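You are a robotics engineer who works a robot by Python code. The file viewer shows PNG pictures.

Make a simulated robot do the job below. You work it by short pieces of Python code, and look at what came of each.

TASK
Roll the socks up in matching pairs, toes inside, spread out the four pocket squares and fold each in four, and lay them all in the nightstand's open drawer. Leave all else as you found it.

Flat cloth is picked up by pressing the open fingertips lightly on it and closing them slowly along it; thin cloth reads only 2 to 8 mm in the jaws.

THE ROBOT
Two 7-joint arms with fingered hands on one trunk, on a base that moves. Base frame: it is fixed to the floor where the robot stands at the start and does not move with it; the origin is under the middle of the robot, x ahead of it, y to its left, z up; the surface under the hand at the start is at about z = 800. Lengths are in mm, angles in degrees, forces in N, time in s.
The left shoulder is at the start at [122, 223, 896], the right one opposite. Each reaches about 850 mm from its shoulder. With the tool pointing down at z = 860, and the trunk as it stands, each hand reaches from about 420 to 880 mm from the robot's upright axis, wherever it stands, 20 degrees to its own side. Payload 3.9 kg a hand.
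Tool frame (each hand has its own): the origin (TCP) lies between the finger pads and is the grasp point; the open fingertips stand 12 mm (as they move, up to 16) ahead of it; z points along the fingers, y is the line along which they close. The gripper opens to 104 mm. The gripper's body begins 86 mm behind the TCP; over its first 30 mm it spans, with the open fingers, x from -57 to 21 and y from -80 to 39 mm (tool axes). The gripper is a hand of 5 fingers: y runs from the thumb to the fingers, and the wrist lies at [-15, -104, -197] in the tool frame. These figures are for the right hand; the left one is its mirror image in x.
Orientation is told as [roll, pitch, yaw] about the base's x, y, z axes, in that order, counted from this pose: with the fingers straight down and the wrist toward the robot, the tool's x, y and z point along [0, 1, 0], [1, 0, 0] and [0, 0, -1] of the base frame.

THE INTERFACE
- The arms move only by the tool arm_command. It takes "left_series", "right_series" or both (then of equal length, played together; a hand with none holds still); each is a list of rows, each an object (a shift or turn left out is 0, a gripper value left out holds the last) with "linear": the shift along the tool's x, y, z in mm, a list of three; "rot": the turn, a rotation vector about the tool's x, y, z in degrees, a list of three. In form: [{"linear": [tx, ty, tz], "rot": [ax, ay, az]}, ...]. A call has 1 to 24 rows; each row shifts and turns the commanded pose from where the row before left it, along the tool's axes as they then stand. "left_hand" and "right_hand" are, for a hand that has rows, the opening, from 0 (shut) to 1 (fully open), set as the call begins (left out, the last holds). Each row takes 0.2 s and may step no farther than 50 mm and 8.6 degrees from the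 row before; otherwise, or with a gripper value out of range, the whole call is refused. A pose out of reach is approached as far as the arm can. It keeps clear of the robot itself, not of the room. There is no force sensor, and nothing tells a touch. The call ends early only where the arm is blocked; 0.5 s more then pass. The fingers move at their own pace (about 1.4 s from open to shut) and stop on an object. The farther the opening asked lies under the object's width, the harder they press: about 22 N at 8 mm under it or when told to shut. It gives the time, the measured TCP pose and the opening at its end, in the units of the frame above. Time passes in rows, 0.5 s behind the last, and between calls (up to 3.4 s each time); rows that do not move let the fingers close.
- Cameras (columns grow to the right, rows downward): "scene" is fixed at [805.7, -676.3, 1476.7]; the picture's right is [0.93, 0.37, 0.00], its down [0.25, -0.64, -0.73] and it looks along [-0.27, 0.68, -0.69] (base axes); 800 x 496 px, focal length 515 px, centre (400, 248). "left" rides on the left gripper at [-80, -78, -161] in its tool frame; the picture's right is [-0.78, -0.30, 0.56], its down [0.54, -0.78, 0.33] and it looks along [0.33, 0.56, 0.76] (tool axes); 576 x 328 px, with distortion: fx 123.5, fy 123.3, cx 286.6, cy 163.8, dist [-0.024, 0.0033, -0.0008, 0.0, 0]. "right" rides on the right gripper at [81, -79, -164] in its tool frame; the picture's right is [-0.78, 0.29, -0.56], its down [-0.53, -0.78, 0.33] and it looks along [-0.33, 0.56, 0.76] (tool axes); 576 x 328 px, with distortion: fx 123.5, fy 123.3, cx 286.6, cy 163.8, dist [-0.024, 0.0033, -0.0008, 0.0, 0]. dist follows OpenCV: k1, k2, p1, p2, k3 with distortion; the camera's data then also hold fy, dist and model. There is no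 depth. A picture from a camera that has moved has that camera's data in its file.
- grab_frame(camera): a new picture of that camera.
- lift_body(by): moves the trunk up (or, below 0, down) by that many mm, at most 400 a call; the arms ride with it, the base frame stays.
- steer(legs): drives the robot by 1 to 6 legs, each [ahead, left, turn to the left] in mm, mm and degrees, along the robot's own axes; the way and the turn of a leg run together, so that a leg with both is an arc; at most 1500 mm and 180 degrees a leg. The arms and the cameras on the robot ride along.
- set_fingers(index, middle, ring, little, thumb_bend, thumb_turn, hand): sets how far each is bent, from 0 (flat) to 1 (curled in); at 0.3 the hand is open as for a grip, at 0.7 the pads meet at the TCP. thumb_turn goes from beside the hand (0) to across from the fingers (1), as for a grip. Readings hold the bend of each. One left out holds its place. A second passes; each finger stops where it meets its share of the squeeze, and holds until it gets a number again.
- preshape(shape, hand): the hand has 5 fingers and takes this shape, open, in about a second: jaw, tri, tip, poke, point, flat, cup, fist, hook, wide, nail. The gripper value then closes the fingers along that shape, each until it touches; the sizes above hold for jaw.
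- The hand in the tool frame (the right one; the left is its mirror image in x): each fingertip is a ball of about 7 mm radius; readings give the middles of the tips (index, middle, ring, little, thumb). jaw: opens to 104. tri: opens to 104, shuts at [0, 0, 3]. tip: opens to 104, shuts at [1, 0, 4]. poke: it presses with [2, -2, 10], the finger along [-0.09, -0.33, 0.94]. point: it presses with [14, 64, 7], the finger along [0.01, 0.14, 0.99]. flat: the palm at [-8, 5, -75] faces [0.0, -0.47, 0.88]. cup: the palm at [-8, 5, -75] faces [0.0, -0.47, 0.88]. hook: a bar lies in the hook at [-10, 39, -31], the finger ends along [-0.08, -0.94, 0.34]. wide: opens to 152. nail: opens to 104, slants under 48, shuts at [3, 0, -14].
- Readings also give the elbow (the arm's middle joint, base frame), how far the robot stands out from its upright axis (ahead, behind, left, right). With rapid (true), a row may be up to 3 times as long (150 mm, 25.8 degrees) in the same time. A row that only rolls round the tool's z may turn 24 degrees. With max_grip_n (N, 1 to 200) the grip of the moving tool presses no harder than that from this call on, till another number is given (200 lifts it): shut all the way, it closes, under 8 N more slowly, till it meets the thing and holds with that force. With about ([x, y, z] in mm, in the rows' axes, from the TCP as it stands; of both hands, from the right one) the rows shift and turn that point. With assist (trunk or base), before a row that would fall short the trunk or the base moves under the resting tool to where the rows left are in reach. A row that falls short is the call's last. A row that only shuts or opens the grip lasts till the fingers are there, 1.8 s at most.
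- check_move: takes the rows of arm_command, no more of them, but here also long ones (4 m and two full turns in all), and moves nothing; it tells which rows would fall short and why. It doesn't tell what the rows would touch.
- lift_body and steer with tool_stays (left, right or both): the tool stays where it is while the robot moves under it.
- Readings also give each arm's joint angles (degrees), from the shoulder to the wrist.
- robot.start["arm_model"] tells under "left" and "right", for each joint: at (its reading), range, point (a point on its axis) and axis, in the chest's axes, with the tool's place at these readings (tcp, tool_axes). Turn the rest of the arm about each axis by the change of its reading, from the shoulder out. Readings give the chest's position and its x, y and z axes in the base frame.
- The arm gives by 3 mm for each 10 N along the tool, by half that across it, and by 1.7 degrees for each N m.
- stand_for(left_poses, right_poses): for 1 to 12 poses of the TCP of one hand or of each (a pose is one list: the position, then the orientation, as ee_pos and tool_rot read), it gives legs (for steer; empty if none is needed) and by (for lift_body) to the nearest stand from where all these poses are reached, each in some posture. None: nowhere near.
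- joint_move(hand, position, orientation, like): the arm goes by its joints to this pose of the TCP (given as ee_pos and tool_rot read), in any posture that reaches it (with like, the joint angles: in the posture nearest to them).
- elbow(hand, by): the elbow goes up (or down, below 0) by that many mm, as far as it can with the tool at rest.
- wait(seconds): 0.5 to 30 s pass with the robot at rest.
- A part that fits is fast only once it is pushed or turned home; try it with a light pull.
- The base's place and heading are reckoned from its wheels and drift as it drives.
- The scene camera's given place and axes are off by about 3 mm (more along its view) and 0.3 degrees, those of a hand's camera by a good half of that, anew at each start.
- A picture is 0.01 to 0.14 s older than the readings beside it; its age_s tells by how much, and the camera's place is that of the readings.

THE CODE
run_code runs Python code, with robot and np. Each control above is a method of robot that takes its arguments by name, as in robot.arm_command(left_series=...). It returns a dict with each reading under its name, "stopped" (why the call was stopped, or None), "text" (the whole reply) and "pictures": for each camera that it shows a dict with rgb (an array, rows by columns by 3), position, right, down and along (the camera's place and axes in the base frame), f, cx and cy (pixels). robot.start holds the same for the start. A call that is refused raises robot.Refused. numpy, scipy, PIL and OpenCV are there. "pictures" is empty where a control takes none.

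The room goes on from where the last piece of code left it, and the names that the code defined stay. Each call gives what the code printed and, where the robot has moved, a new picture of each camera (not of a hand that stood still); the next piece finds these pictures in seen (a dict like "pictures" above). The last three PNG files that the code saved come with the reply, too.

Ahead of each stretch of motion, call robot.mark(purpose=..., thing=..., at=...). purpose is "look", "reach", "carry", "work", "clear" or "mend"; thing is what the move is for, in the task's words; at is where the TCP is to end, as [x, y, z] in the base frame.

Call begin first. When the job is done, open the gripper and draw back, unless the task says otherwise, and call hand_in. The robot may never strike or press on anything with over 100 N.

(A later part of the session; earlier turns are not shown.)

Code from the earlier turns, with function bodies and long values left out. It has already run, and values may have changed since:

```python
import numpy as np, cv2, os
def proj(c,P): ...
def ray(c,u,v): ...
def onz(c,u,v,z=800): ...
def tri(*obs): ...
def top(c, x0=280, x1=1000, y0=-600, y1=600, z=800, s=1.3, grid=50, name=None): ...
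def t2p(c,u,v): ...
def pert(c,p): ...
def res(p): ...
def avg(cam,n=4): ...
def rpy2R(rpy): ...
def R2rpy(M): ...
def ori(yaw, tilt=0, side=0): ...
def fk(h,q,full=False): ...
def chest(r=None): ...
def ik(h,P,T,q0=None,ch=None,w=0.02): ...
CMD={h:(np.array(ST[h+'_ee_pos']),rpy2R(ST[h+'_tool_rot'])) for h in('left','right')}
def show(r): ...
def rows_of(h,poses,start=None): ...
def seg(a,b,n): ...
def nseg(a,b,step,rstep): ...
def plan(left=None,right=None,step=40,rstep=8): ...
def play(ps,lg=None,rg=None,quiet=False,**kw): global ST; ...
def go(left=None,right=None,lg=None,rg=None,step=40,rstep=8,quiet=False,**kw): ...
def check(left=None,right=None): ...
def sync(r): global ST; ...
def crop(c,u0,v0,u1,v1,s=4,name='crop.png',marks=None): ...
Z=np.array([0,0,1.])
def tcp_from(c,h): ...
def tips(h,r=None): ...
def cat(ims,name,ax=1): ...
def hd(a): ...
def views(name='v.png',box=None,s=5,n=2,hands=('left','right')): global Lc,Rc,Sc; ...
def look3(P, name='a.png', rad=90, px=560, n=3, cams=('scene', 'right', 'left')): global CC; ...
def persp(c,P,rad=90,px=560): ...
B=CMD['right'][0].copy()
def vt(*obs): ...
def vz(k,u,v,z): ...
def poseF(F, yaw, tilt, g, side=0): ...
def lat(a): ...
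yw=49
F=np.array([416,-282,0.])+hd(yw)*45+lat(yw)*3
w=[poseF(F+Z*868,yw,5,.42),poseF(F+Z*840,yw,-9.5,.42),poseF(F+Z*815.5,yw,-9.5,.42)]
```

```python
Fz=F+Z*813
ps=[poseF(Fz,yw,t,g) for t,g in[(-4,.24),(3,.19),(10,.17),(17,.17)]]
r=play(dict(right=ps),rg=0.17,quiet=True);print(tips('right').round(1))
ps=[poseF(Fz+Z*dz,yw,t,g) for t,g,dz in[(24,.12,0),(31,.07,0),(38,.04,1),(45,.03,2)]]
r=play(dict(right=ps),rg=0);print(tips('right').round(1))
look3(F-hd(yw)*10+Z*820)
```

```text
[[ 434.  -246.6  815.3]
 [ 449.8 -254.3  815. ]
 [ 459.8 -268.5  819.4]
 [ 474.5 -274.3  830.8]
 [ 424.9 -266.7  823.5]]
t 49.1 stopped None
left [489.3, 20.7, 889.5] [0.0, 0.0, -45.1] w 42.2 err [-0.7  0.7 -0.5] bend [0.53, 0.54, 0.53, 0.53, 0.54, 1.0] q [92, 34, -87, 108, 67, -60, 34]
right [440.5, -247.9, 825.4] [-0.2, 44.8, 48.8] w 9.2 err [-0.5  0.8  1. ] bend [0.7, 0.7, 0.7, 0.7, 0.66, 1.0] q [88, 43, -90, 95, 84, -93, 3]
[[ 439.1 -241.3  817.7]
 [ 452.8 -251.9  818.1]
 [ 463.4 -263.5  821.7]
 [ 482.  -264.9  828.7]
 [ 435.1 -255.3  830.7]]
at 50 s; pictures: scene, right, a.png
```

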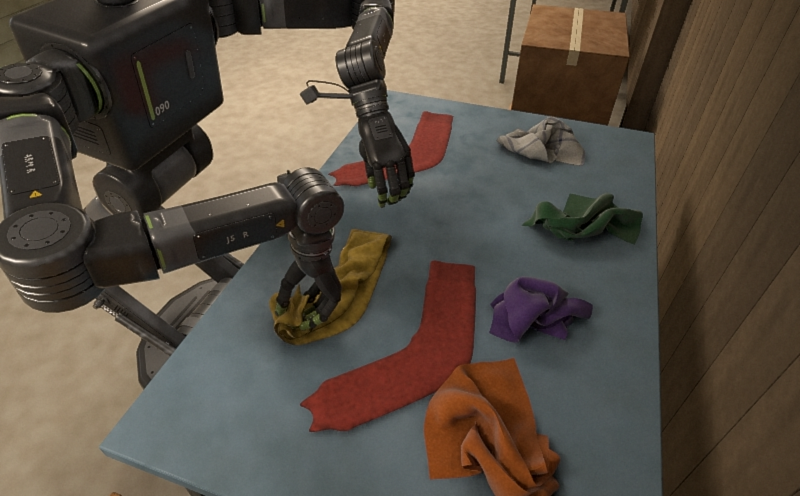

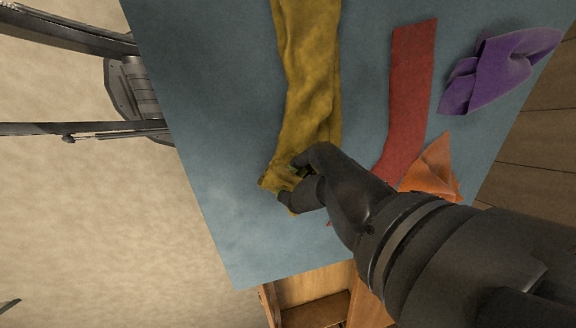

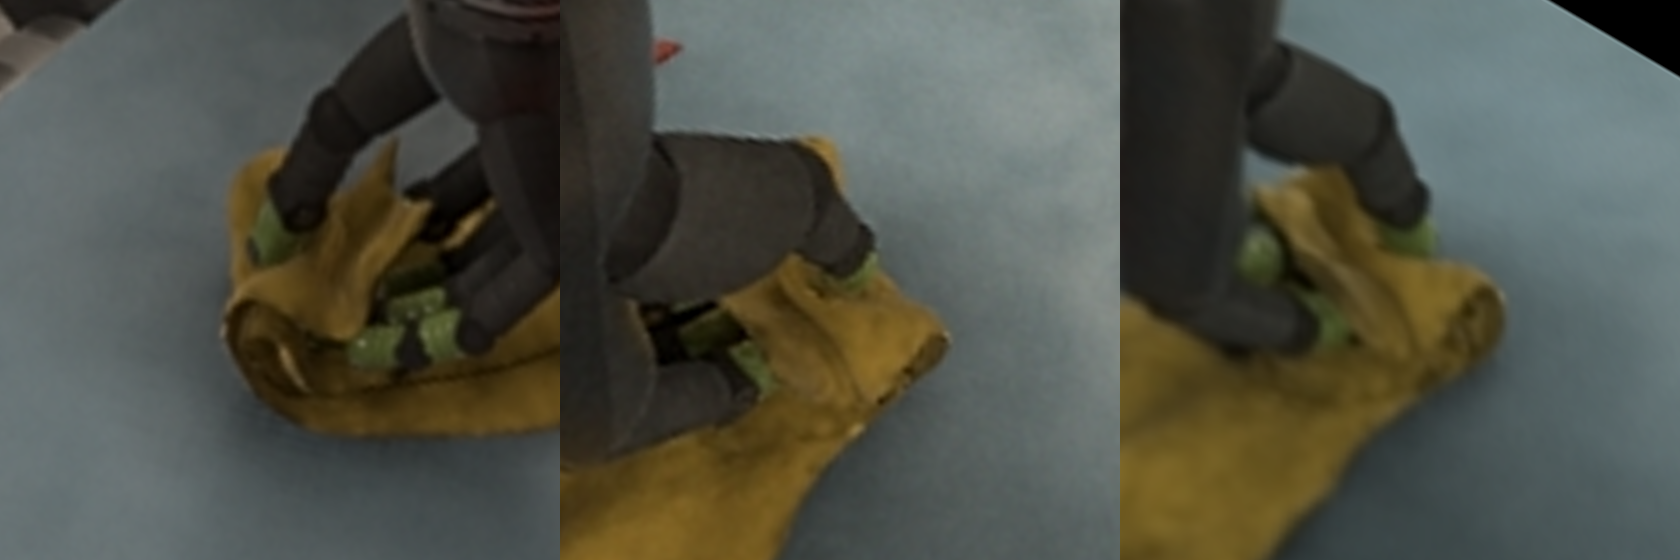

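```python
F2=F+hd(52)*32
ps=seg(CMD['right'],poseF(F+hd(50)*6+Z*821,yw,50,.03),2)
ps+=seg(ps[-1],poseF(F2+Z*820,54,54,.03),4)
r=play(dict(right=ps),quiet=True)
look3(F+hd(yw)*10+Z*820,'b.png')
r=go(right=[poseF(F2+hd(54)*3+Z*820,54,54,.2),poseF(F2+hd(54)*28+Z*822,54,50,.2),poseF(F2+hd(54)*42+Z*850,54,35,.2)],step=[4,8,12],rg=0.2)
look3(F+hd(yw)*15+Z*820)
```

```text
t 54.0 stopped None
left [489.6, 20.8, 889.3] [0.0, 0.0, -45.1] w 42.2 err [-0.4  0.8 -0.7] bend [0.53, 0.54, 0.53, 0.53, 0.54, 1.0] q [92, 34, -87, 108, 67, -60, 34]
right [480.1, -196.6, 862.9] [-0.2, 35.2, 53.8] w 22.1 err [-0.3  0.2 -0.8] bend [0.62, 0.62, 0.62, 0.62, 0.62, 1.0] q [91, 38, -85, 92, 86, -90, -1]
at 54 s; pictures: scene, right, b.png, a.png
```

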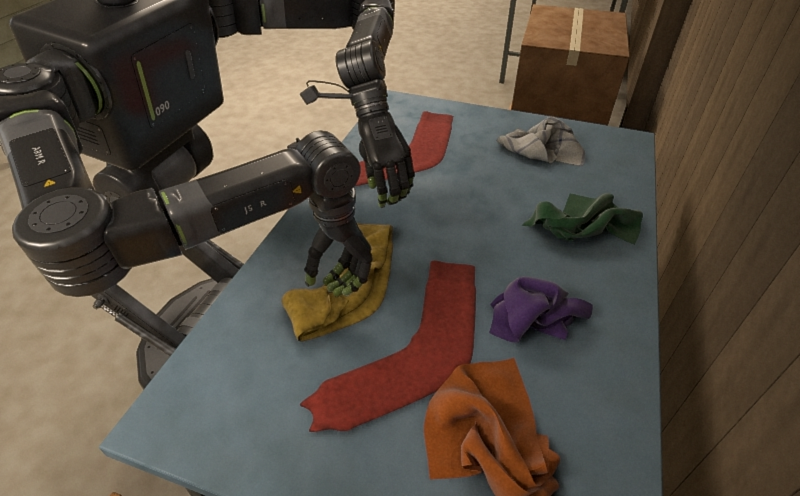

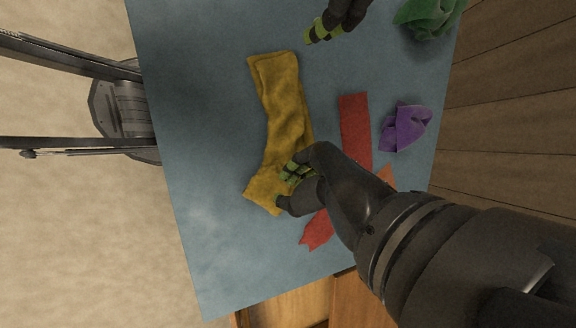

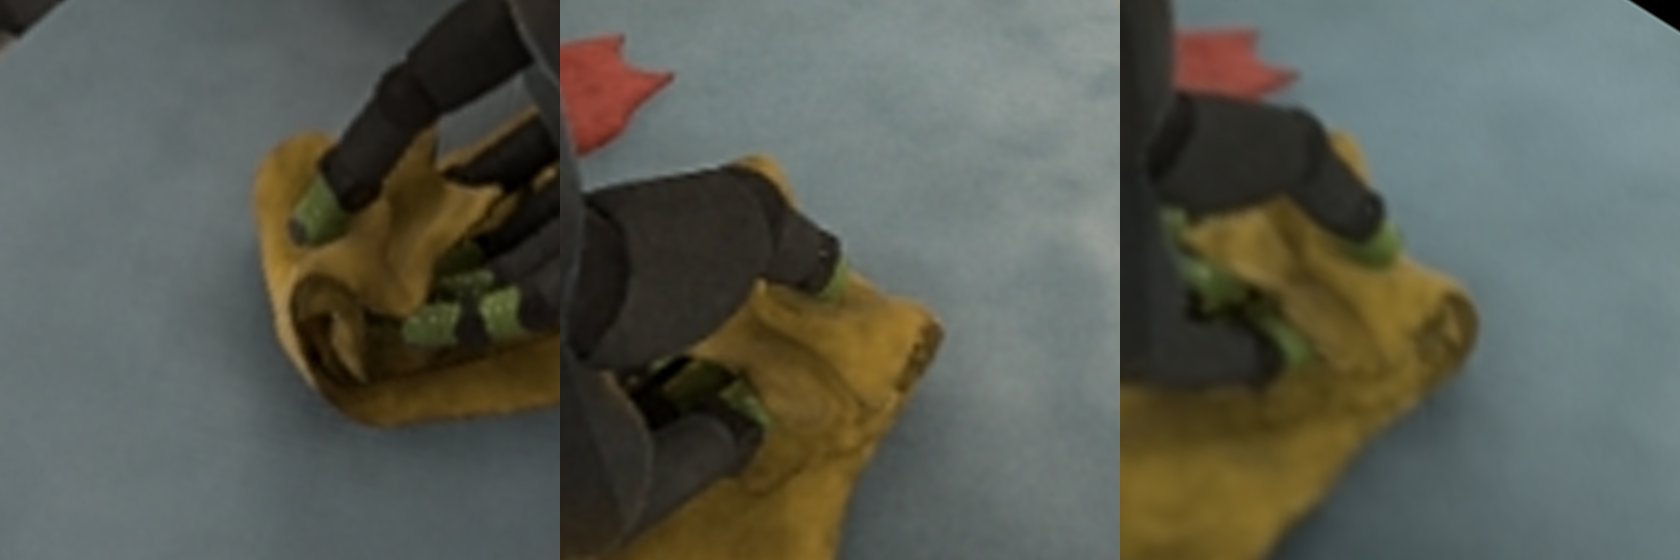

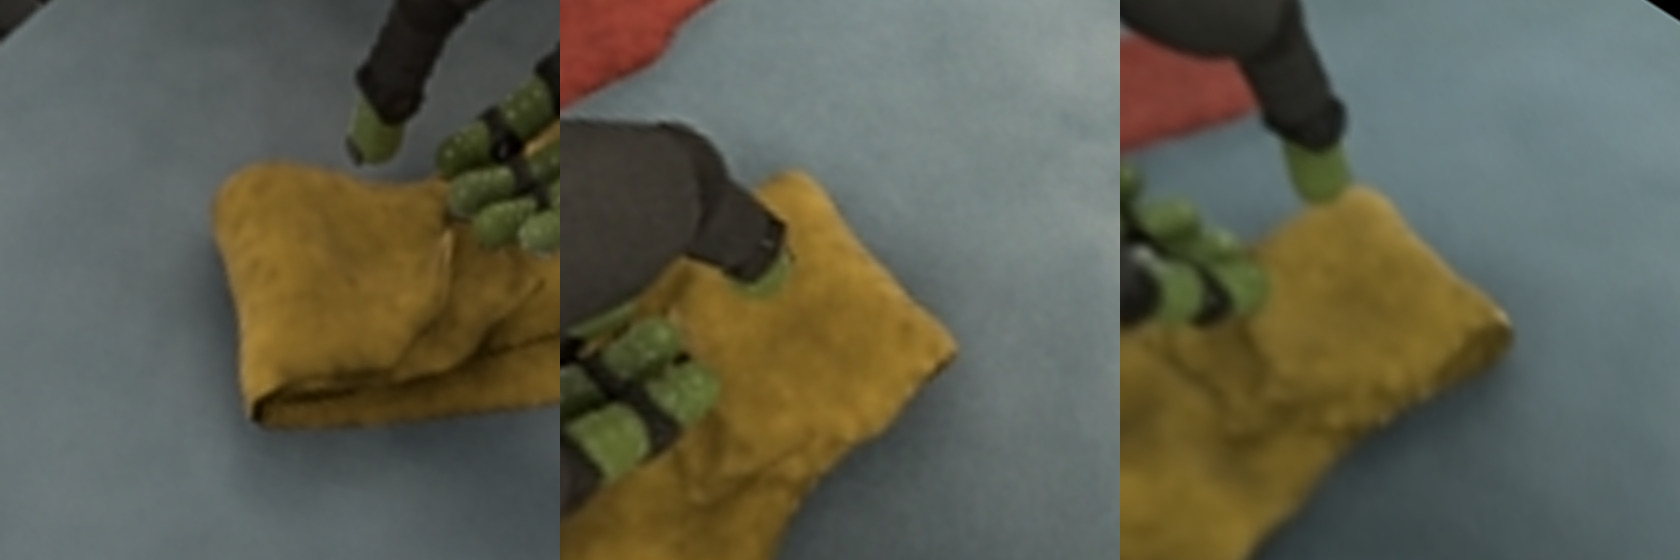

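```python
cat([top(CC[k],350,600,-340,60,807,2) for k in('scene','right')],'top.png')
look3(F+hd(yw)*35+Z*812,'a.png',rad=80,px=800,n=6,cams=('scene','left'))
```

```text
at 54 s; pictures: top.png, a.png
```

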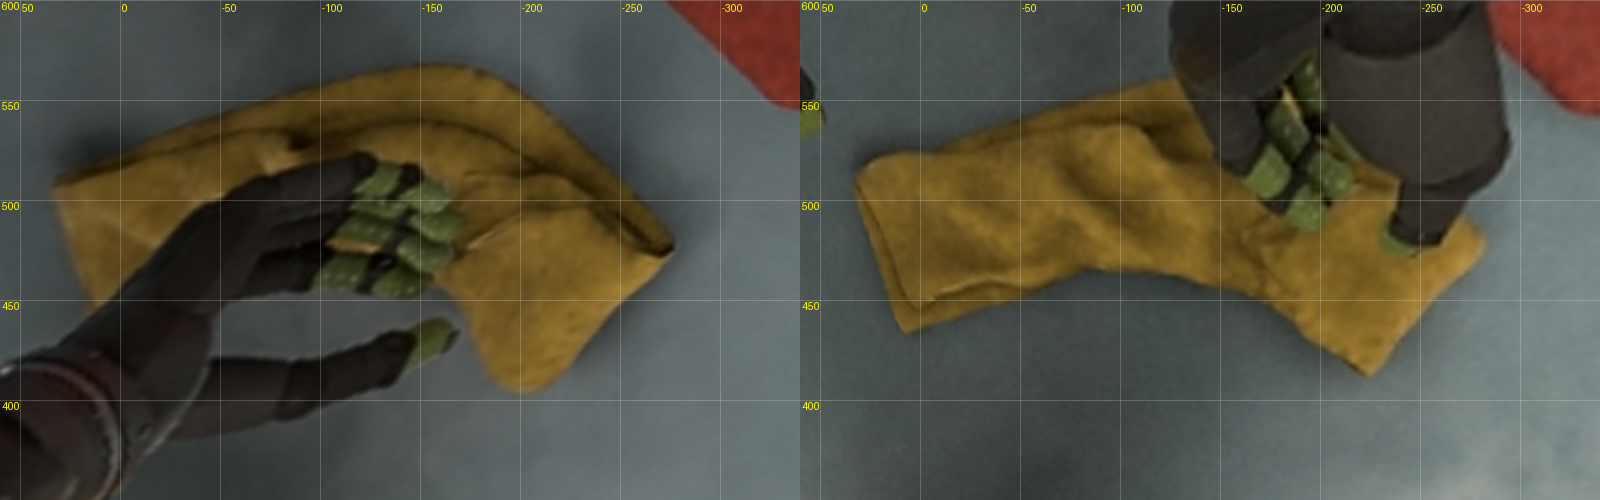

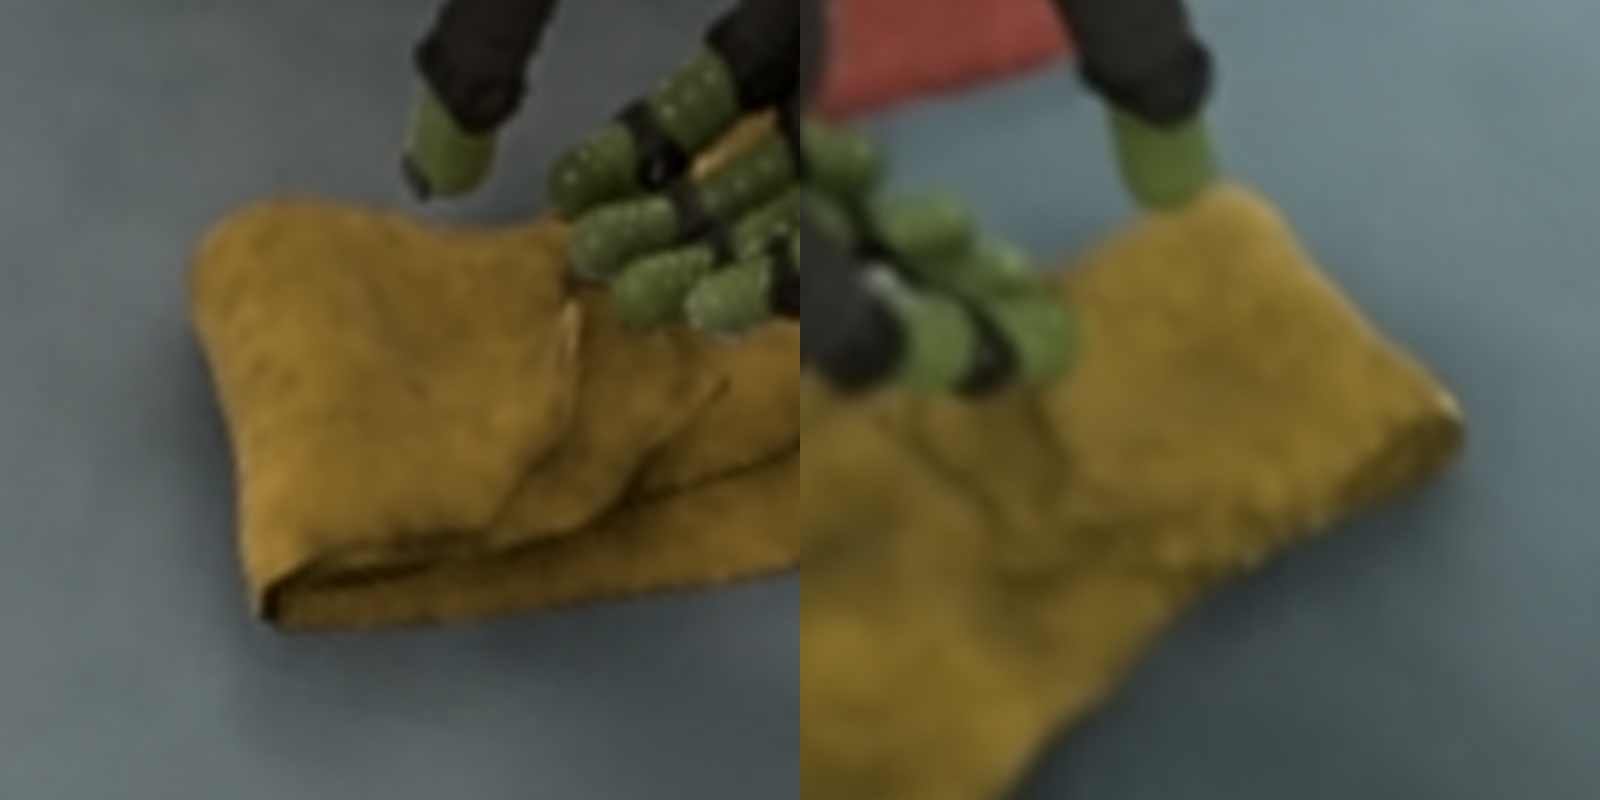

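```python
robot.mark(purpose='work',thing='yellow socks',at=[463,-227,813])
yw=53;O=np.array([444,-250,0.])+lat(yw)*0
Fa=O+hd(yw)*84+lat(yw)*3
PIN=np.array([482,-12,0.])
wl=[(PIN+[0,8,850],ori(-60)),(PIN+Z*828,ori(-60)),(PIN+Z*813.8,ori(-60))]
wr=[poseF(Fa+Z*852,yw,8,1),poseF(Fa+Z*830,yw,-3.2,1),poseF(Fa+Z*812.3,yw,-3.2,1)]
r=go(left=wl,right=wr,lg=0.12,rg=1.0,step=[14,9,6],rstep=6);print(tips('right').round(1))
look3(O+hd(yw)*40+Z*815,'b.png')
```

```text
t 56.6 stopped None
left [481.4, -12.7, 815.5] [0.1, -0.1, -60.1] w 11.2 err [-0.6 -0.7  1.7] bend [0.66, 0.66, 0.66, 0.65, 0.66, 1.0] q [84, 30, -91, 101, 69, -49, 16]
right [455.0, -229.2, 813.7] [-0.2, -3.4, 53.0] w 103.0 err [-1.3 -0.5  0.5] bend [0.31, 0.3, 0.3, 0.3, 0.3, 0.97] q [70, 69, -76, 113, 86, -44, -14]
[[ 484.3 -180.   814. ]
 [ 499.1 -188.5  813.5]
 [ 513.2 -198.3  817.7]
 [ 523.5 -211.   836.3]
 [ 419.3 -276.6  808.8]]
at 57 s; pictures: scene, right, left, b.png
```

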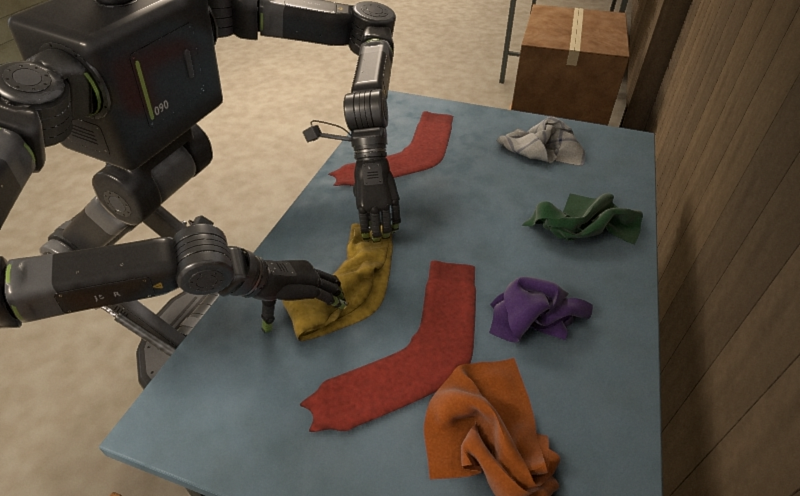

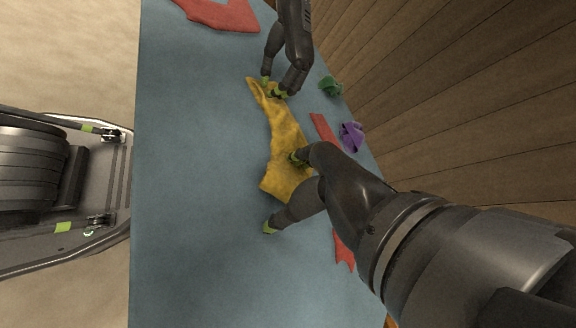

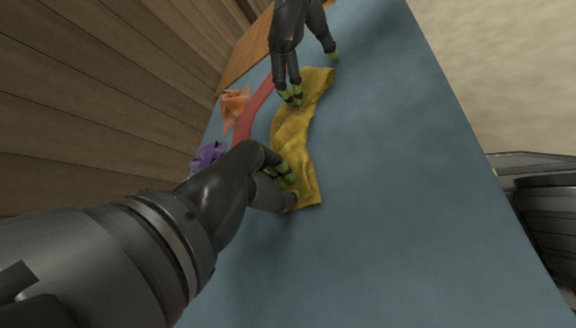

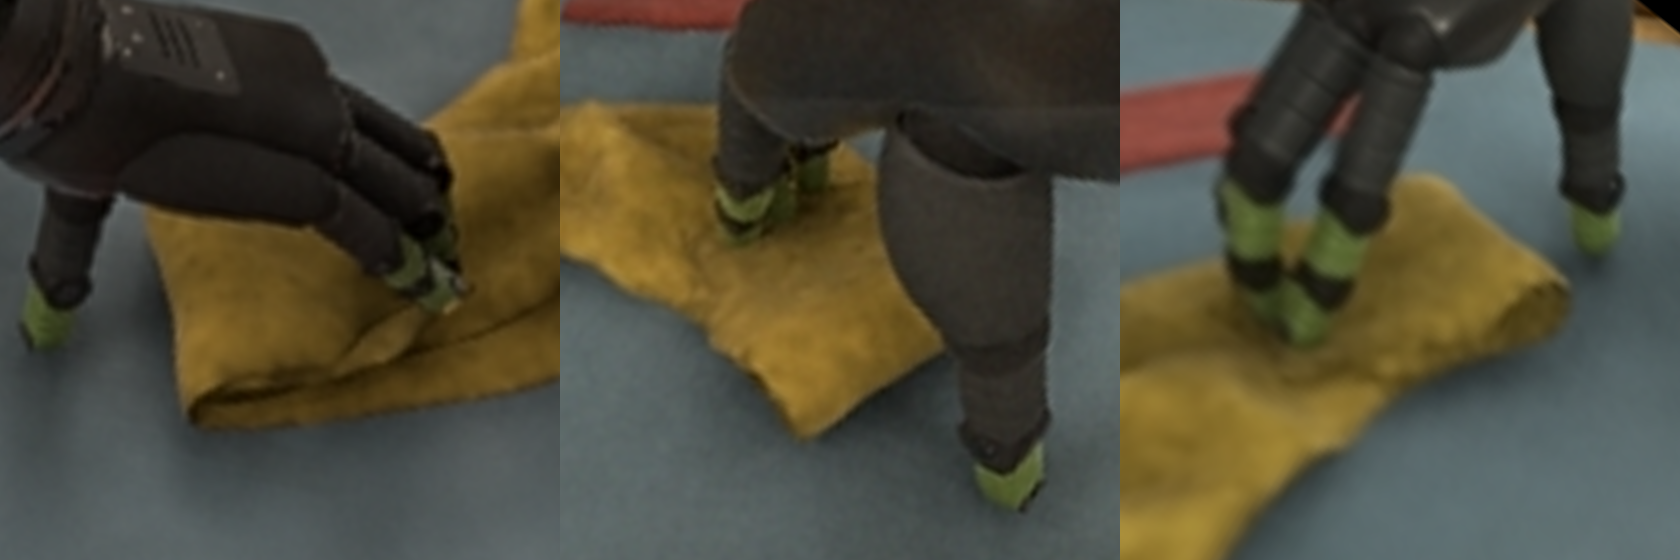

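```python
def poseS(sf,g,tilt,z,yaw=None): 
    y=yw if yaw is None else yaw
    return poseF(O+hd(yw)*sf+lat(yw)*3+Z*z,y,tilt,g)
r=play(dict(right=seg(CMD['right'],poseS(54,.68,-4.2,812.3),4)),rg=.68,max_grip_n=7);print(tips('right').round(1),r['right_fingertips'])
look3(O+hd(yw)*20+Z*815,'b.png')
```

```text
t 57.9 stopped None
left [481.2, -13.1, 814.7] [0.1, -0.2, -60.2] w 11.9 err [-0.8 -1.1  0.9] bend [0.69, 0.68, 0.7, 0.69, 0.65, 1.0] q [84, 30, -91, 101, 69, -49, 16]
right [448.0, -239.8, 814.6] [-0.3, -3.9, 52.9] w 65.3 err [-0.2 -0.3  1.3] bend [0.45, 0.42, 0.45, 0.46, 0.46, 0.99] q [69, 71, -76, 114, 87, -43, -16]
[[ 467.7 -204.1  813.4]
 [ 483.8 -211.2  813.5]
 [ 493.6 -224.6  817.1]
 [ 506.8 -233.4  829.3]
 [ 425.3 -270.   809.5]] [[5.8, 40.2, 3.9], [-11.3, 44.2, 4.2], [-27.2, 39.7, 0.3], [-43.1, 41.5, -11.7], [-0.1, -38.0, 2.5]]
at 58 s; pictures: scene, right, b.png
```

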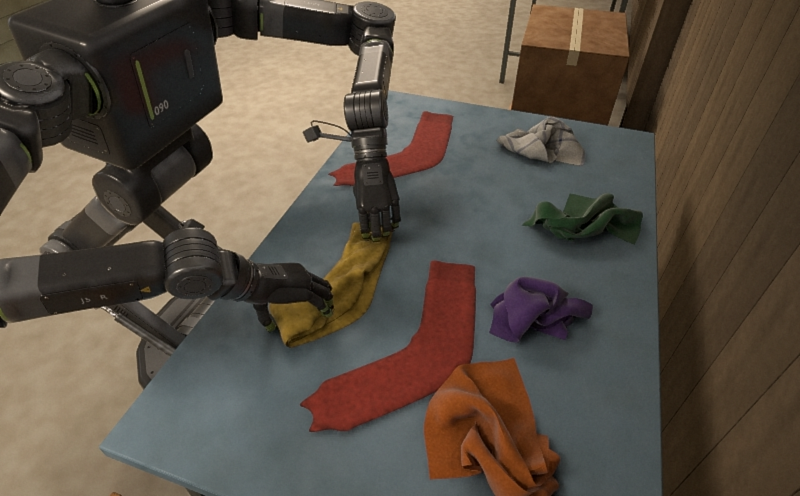

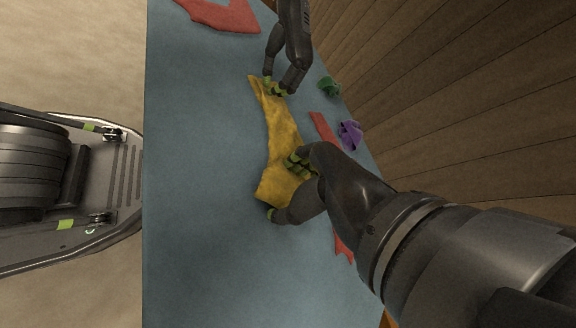

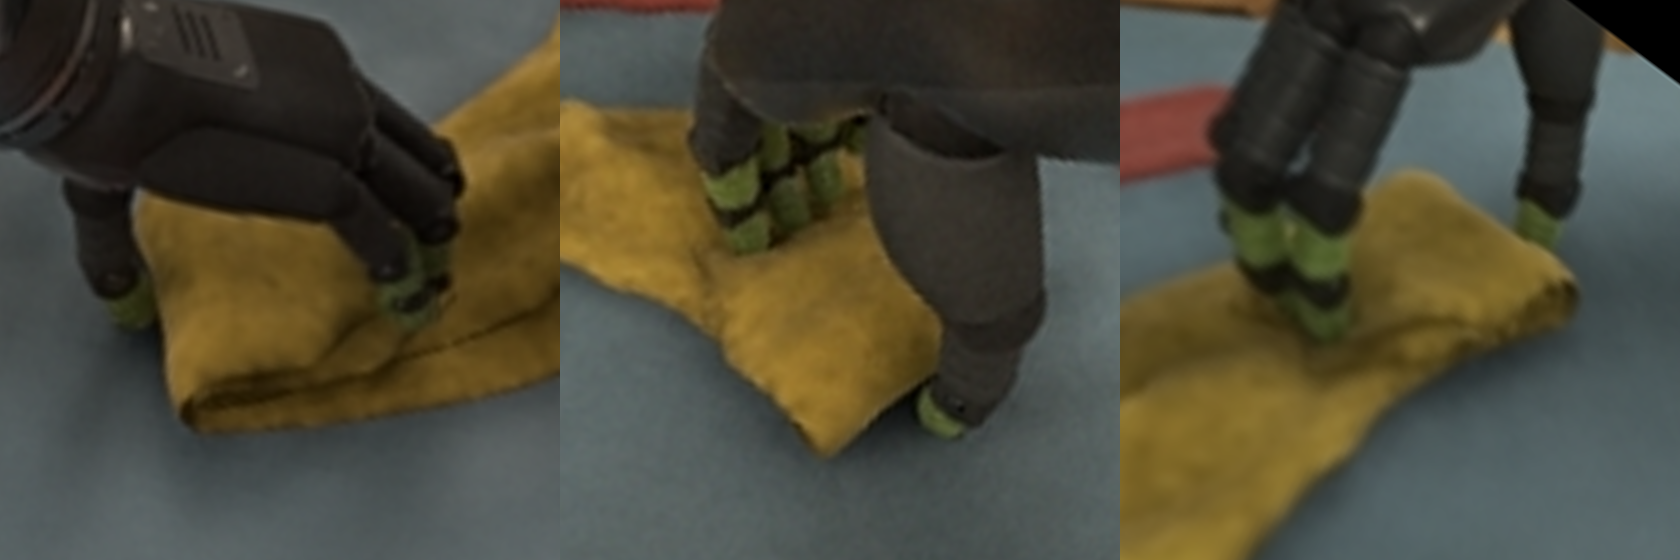

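```python
r=play(dict(right=seg(CMD['right'],poseS(16,.38,-6,812.5),5)),rg=.38,max_grip_n=7);print(tips('right').round(1),r['right_fingertips'])
look3(O+hd(yw)*0+Z*815,'b.png')
```

```text
t 59.9 stopped None
left [481.1, -12.5, 815.2] [0.0, -0.1, -60.2] w 9.9 err [-0.9 -0.5  1.4] bend [0.68, 0.67, 0.7, 0.7, 0.66, 1.0] q [84, 30, -91, 101, 69, -49, 16]
right [434.2, -257.7, 814.4] [-0.3, -5.9, 52.9] w 33.7 err [-0.5 -0.3  0.6] bend [0.6, 0.59, 0.62, 0.62, 0.55, 1.0] q [67, 76, -76, 115, 92, -39, -22]
[[ 442.3 -236.2  813.4]
 [ 456.9 -247.4  813.4]
 [ 465.8 -260.2  816.2]
 [ 479.2 -270.5  829.1]
 [ 421.  -275.8  809.4]] [[6.5, 21.8, 3.2], [-11.9, 21.7, 3.3], [-26.7, 17.1, 0.1], [-43.7, 18.4, -12.6], [-0.4, -22.8, 2.7]]
at 60 s; pictures: scene, right, b.png
```

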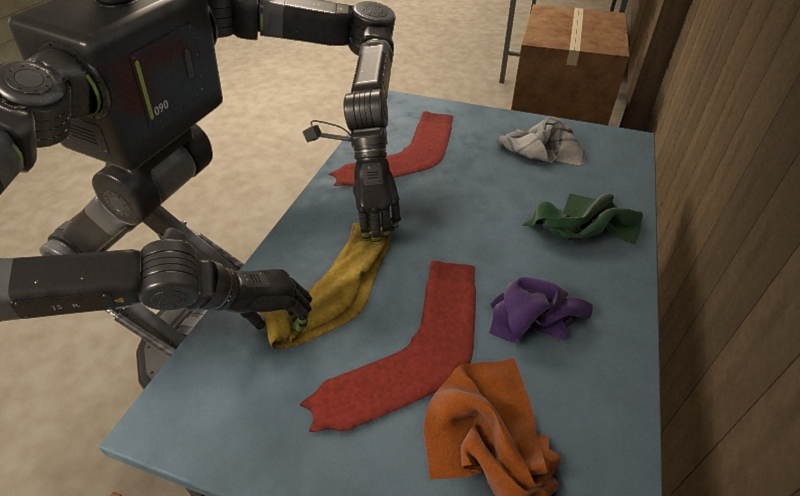

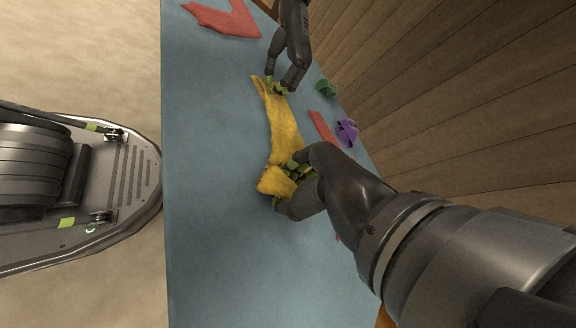

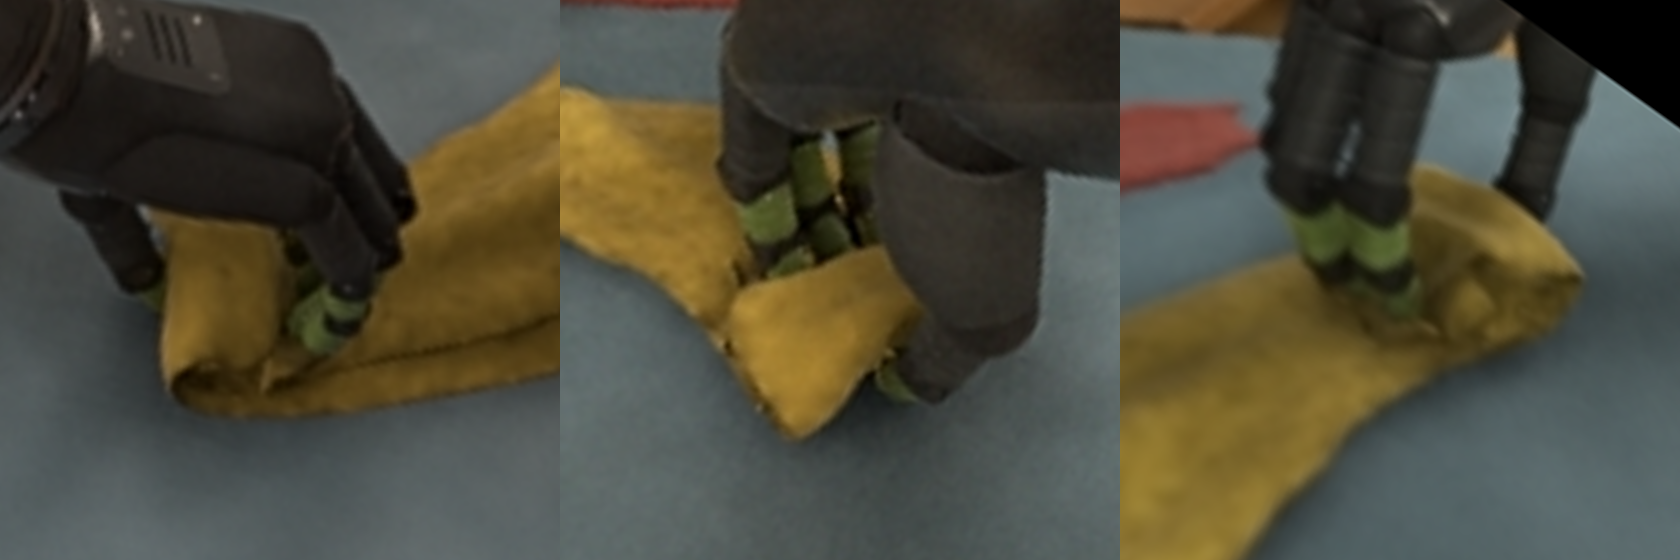

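```python
def PS(s,z,tilt,yaw=None,l=3): return (O+hd(yw)*s+lat(yw)*l+Z*z,ori(yw if yaw is None else yaw,tilt))
ps=[PS(-12,817,-4),PS(-12,820,-1),PS(-11,823,3),PS(-11,827,8),PS(-10,833,14),PS(-7,838,22),PS(-3,839,30),PS(3,837,38,54),PS(10,834,46,55),PS(17,831,52,56),PS(22,829,56,57)]
r=play(dict(right=ps),rg=0,max_grip_n=7);print(tips('right').round(1))
look3(O+hd(yw)*10+Z*820,'b.png')
```

```text
t 62.9 stopped None
left [481.0, -12.3, 815.3] [0.0, -0.2, -60.2] w 9.9 err [-1.  -0.3  1.5] bend [0.67, 0.67, 0.7, 0.7, 0.66, 1.0] q [85, 30, -91, 101, 69, -49, 16]
right [454.0, -230.5, 829.3] [-0.6, 56.0, 56.2] w 10.2 err [-0.8  0.1  0.3] bend [0.7, 0.7, 0.71, 0.71, 0.64, 1.0] q [89, 32, -92, 85, 83, -103, -3]
[[ 449.  -226.2  819.7]
 [ 463.3 -235.3  820.9]
 [ 478.1 -244.7  826.4]
 [ 497.3 -243.   831.6]
 [ 448.7 -237.6  840.5]]
at 63 s; pictures: scene, right, b.png
```

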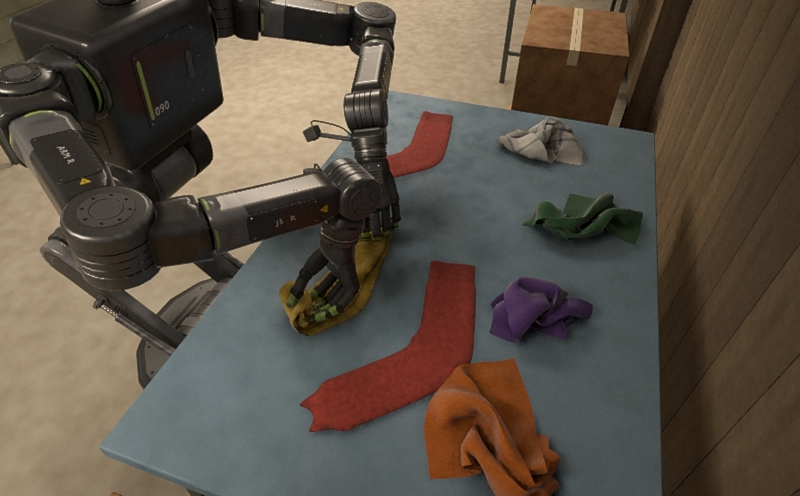

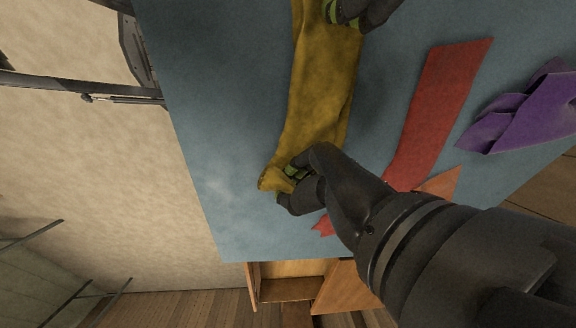

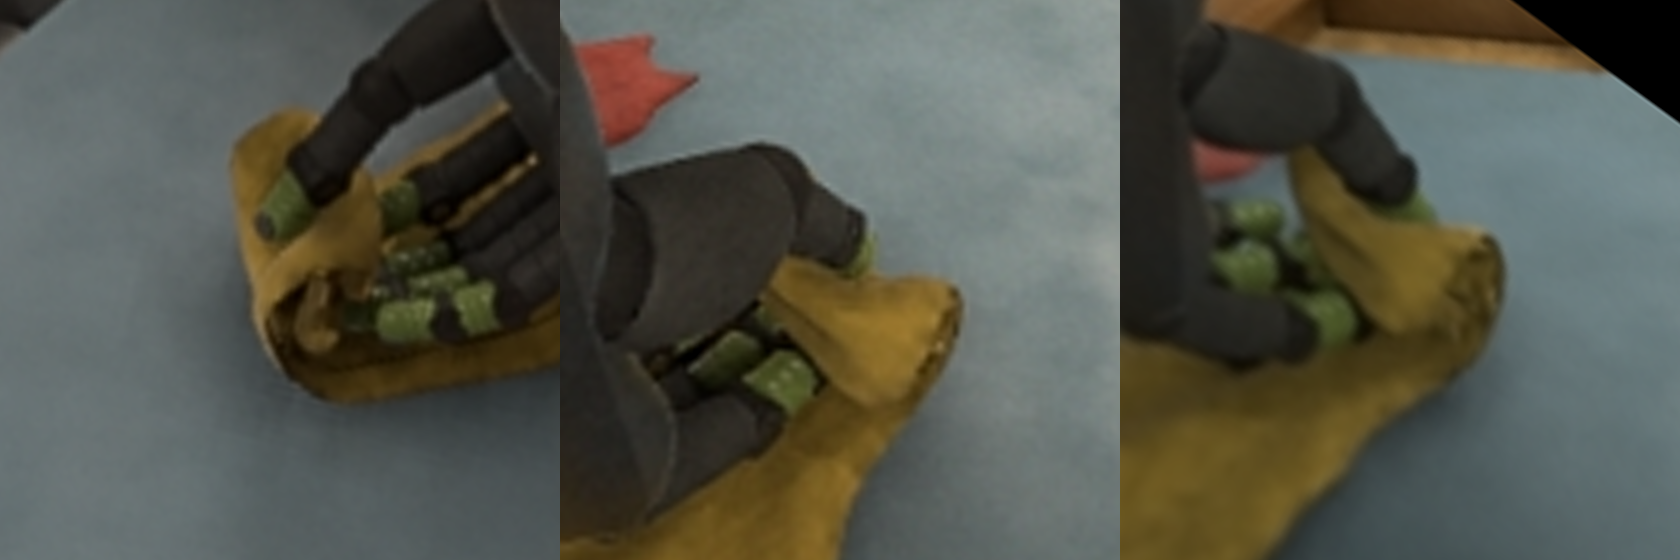

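```python
def poseT(P,yaw,tilt,g):
    T=ori(yaw,tilt);d=15+104*g
    return (np.asarray(P,float)-T@np.array([0,-d/2,3.0]),T)
th=tips('right')[4];th0=th*[1,1,0]
ps=[poseT(th0+hd(57)*s+Z*z,57,t,g) for s,z,t,g in[(2,840,50,.15),(4,839,43,.22),(6,837,36,.29),(8,834,29,.34),(10,830,22,.36),(12,826,15,.36),(14,824,10,.36)]]
r=play(dict(right=ps[:3]),rg=.22,quiet=True)
r=play(dict(right=ps[3:]),rg=.36);print(tips('right').round(1))
look3(O+hd(yw)*30+Z*815,'b.png')
```

```text
t 66.5 stopped None
left [481.2, -12.4, 815.3] [0.1, -0.1, -60.2] w 9.9 err [-0.8 -0.4  1.5] bend [0.67, 0.67, 0.7, 0.7, 0.66, 1.0] q [85, 30, -91, 101, 69, -49, 16]
right [469.3, -203.4, 822.2] [-0.4, 10.2, 56.6] w 31.0 err [-1.3  0.4 -0.2] bend [0.57, 0.56, 0.6, 0.6, 0.61, 1.0] q [76, 56, -76, 107, 82, -64, -8]
[[ 476.8 -180.3  814.4]
 [ 492.3 -189.9  814.6]
 [ 503.4 -202.   819.6]
 [ 518.5 -206.6  830.2]
 [ 458.8 -219.6  822.4]]
at 66 s; pictures: scene, right, b.png
```

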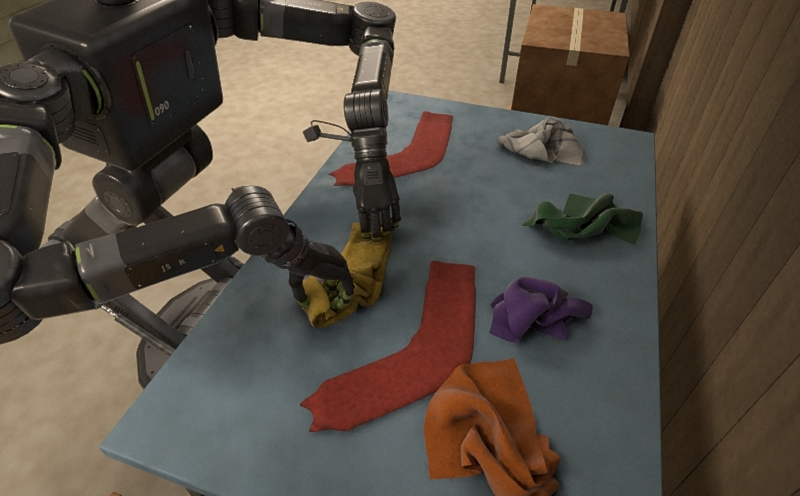

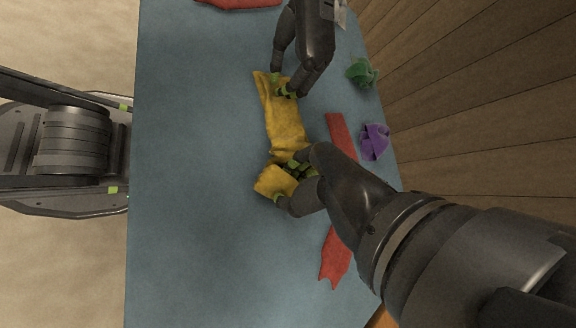

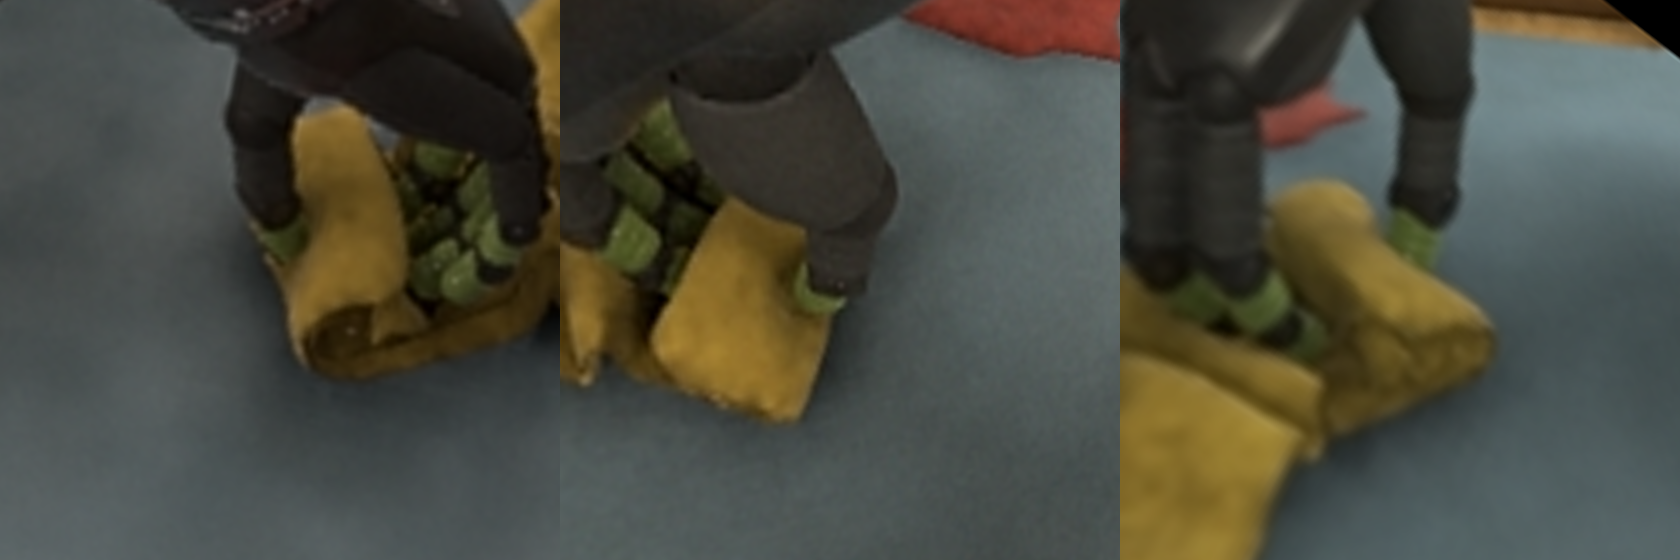

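```python
look3([485,-185,815],'a.png',rad=85,px=800,n=6,cams=('scene','left'))
Rc=avg('right',4)
cat([top(c,380,600,-290,60,807,2.2) for c in(CC['scene'],Rc)],'top.png')
```

```text
at 66 s; pictures: a.png, top.png
```

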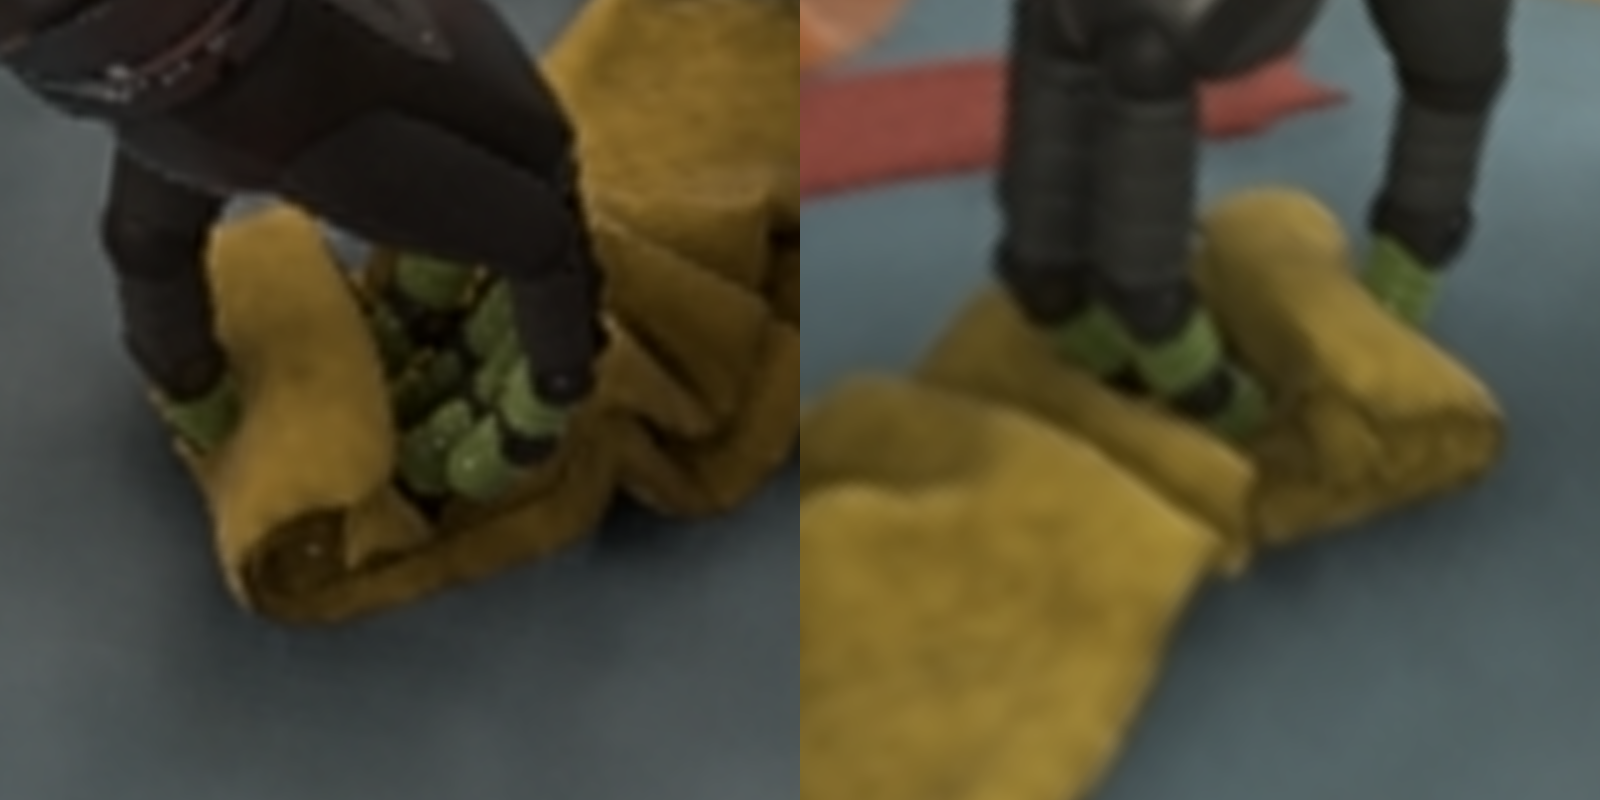

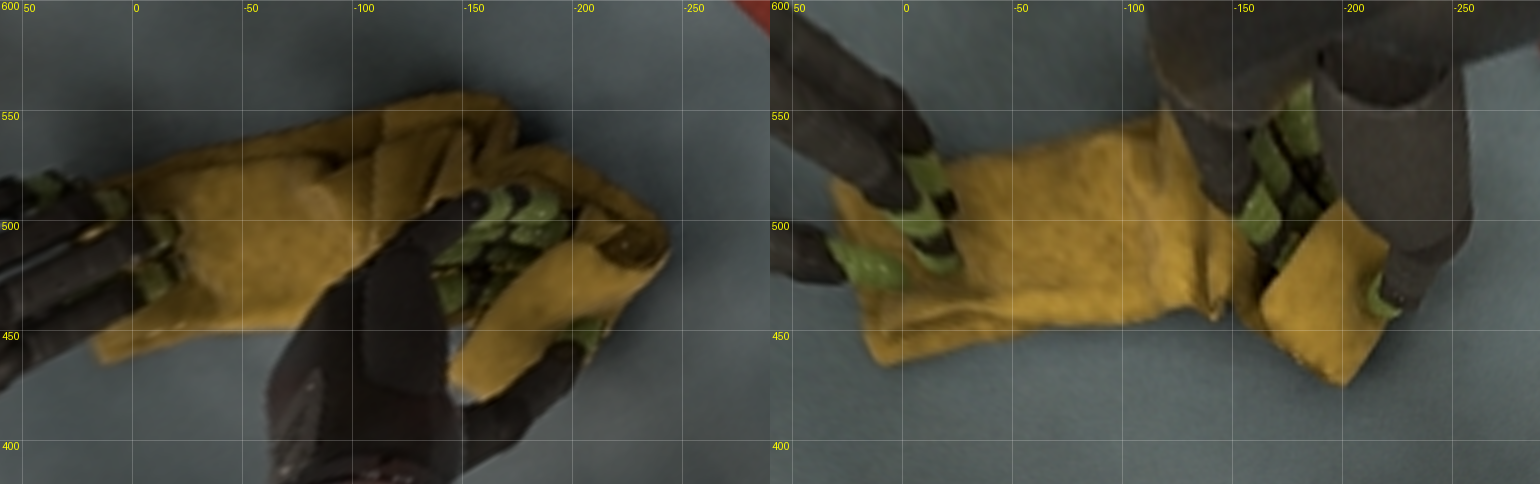

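```python
robot.mark(purpose='mend',thing='yellow socks',at=[488,38,814])
PIN2=PIN+hd(84)*50
P,T=CMD['right']
r=go(right=[(P-Z*2.5,T),(P-Z*2.5,T)],left=[(PIN+Z*813.3,ori(-60)),(PIN2+Z*813.3,ori(-60))],step=[3,9]);print(tips('right').round(1))
look3([485,-160,815],'b.png',rad=110)
```

```text
t 68.3 stopped None
left [486.7, 36.9, 815.3] [0.1, -0.3, -60.2] w 9.9 err [-0.5 -0.8  2. ] bend [0.67, 0.67, 0.7, 0.7, 0.66, 1.0] q [85, 37, -91, 103, 74, -47, 9]
right [469.7, -203.0, 820.8] [-0.5, 10.0, 56.6] w 30.0 err [-0.9  0.8  0.9] bend [0.57, 0.57, 0.61, 0.61, 0.61, 1.0] q [76, 56, -76, 107, 82, -64, -8]
[[ 477.2 -179.9  813.1]
 [ 492.1 -188.8  813. ]
 [ 503.8 -201.6  818.3]
 [ 518.3 -207.4  829.3]
 [ 459.4 -219.5  821.2]]
at 68 s; pictures: scene, left, b.png
```

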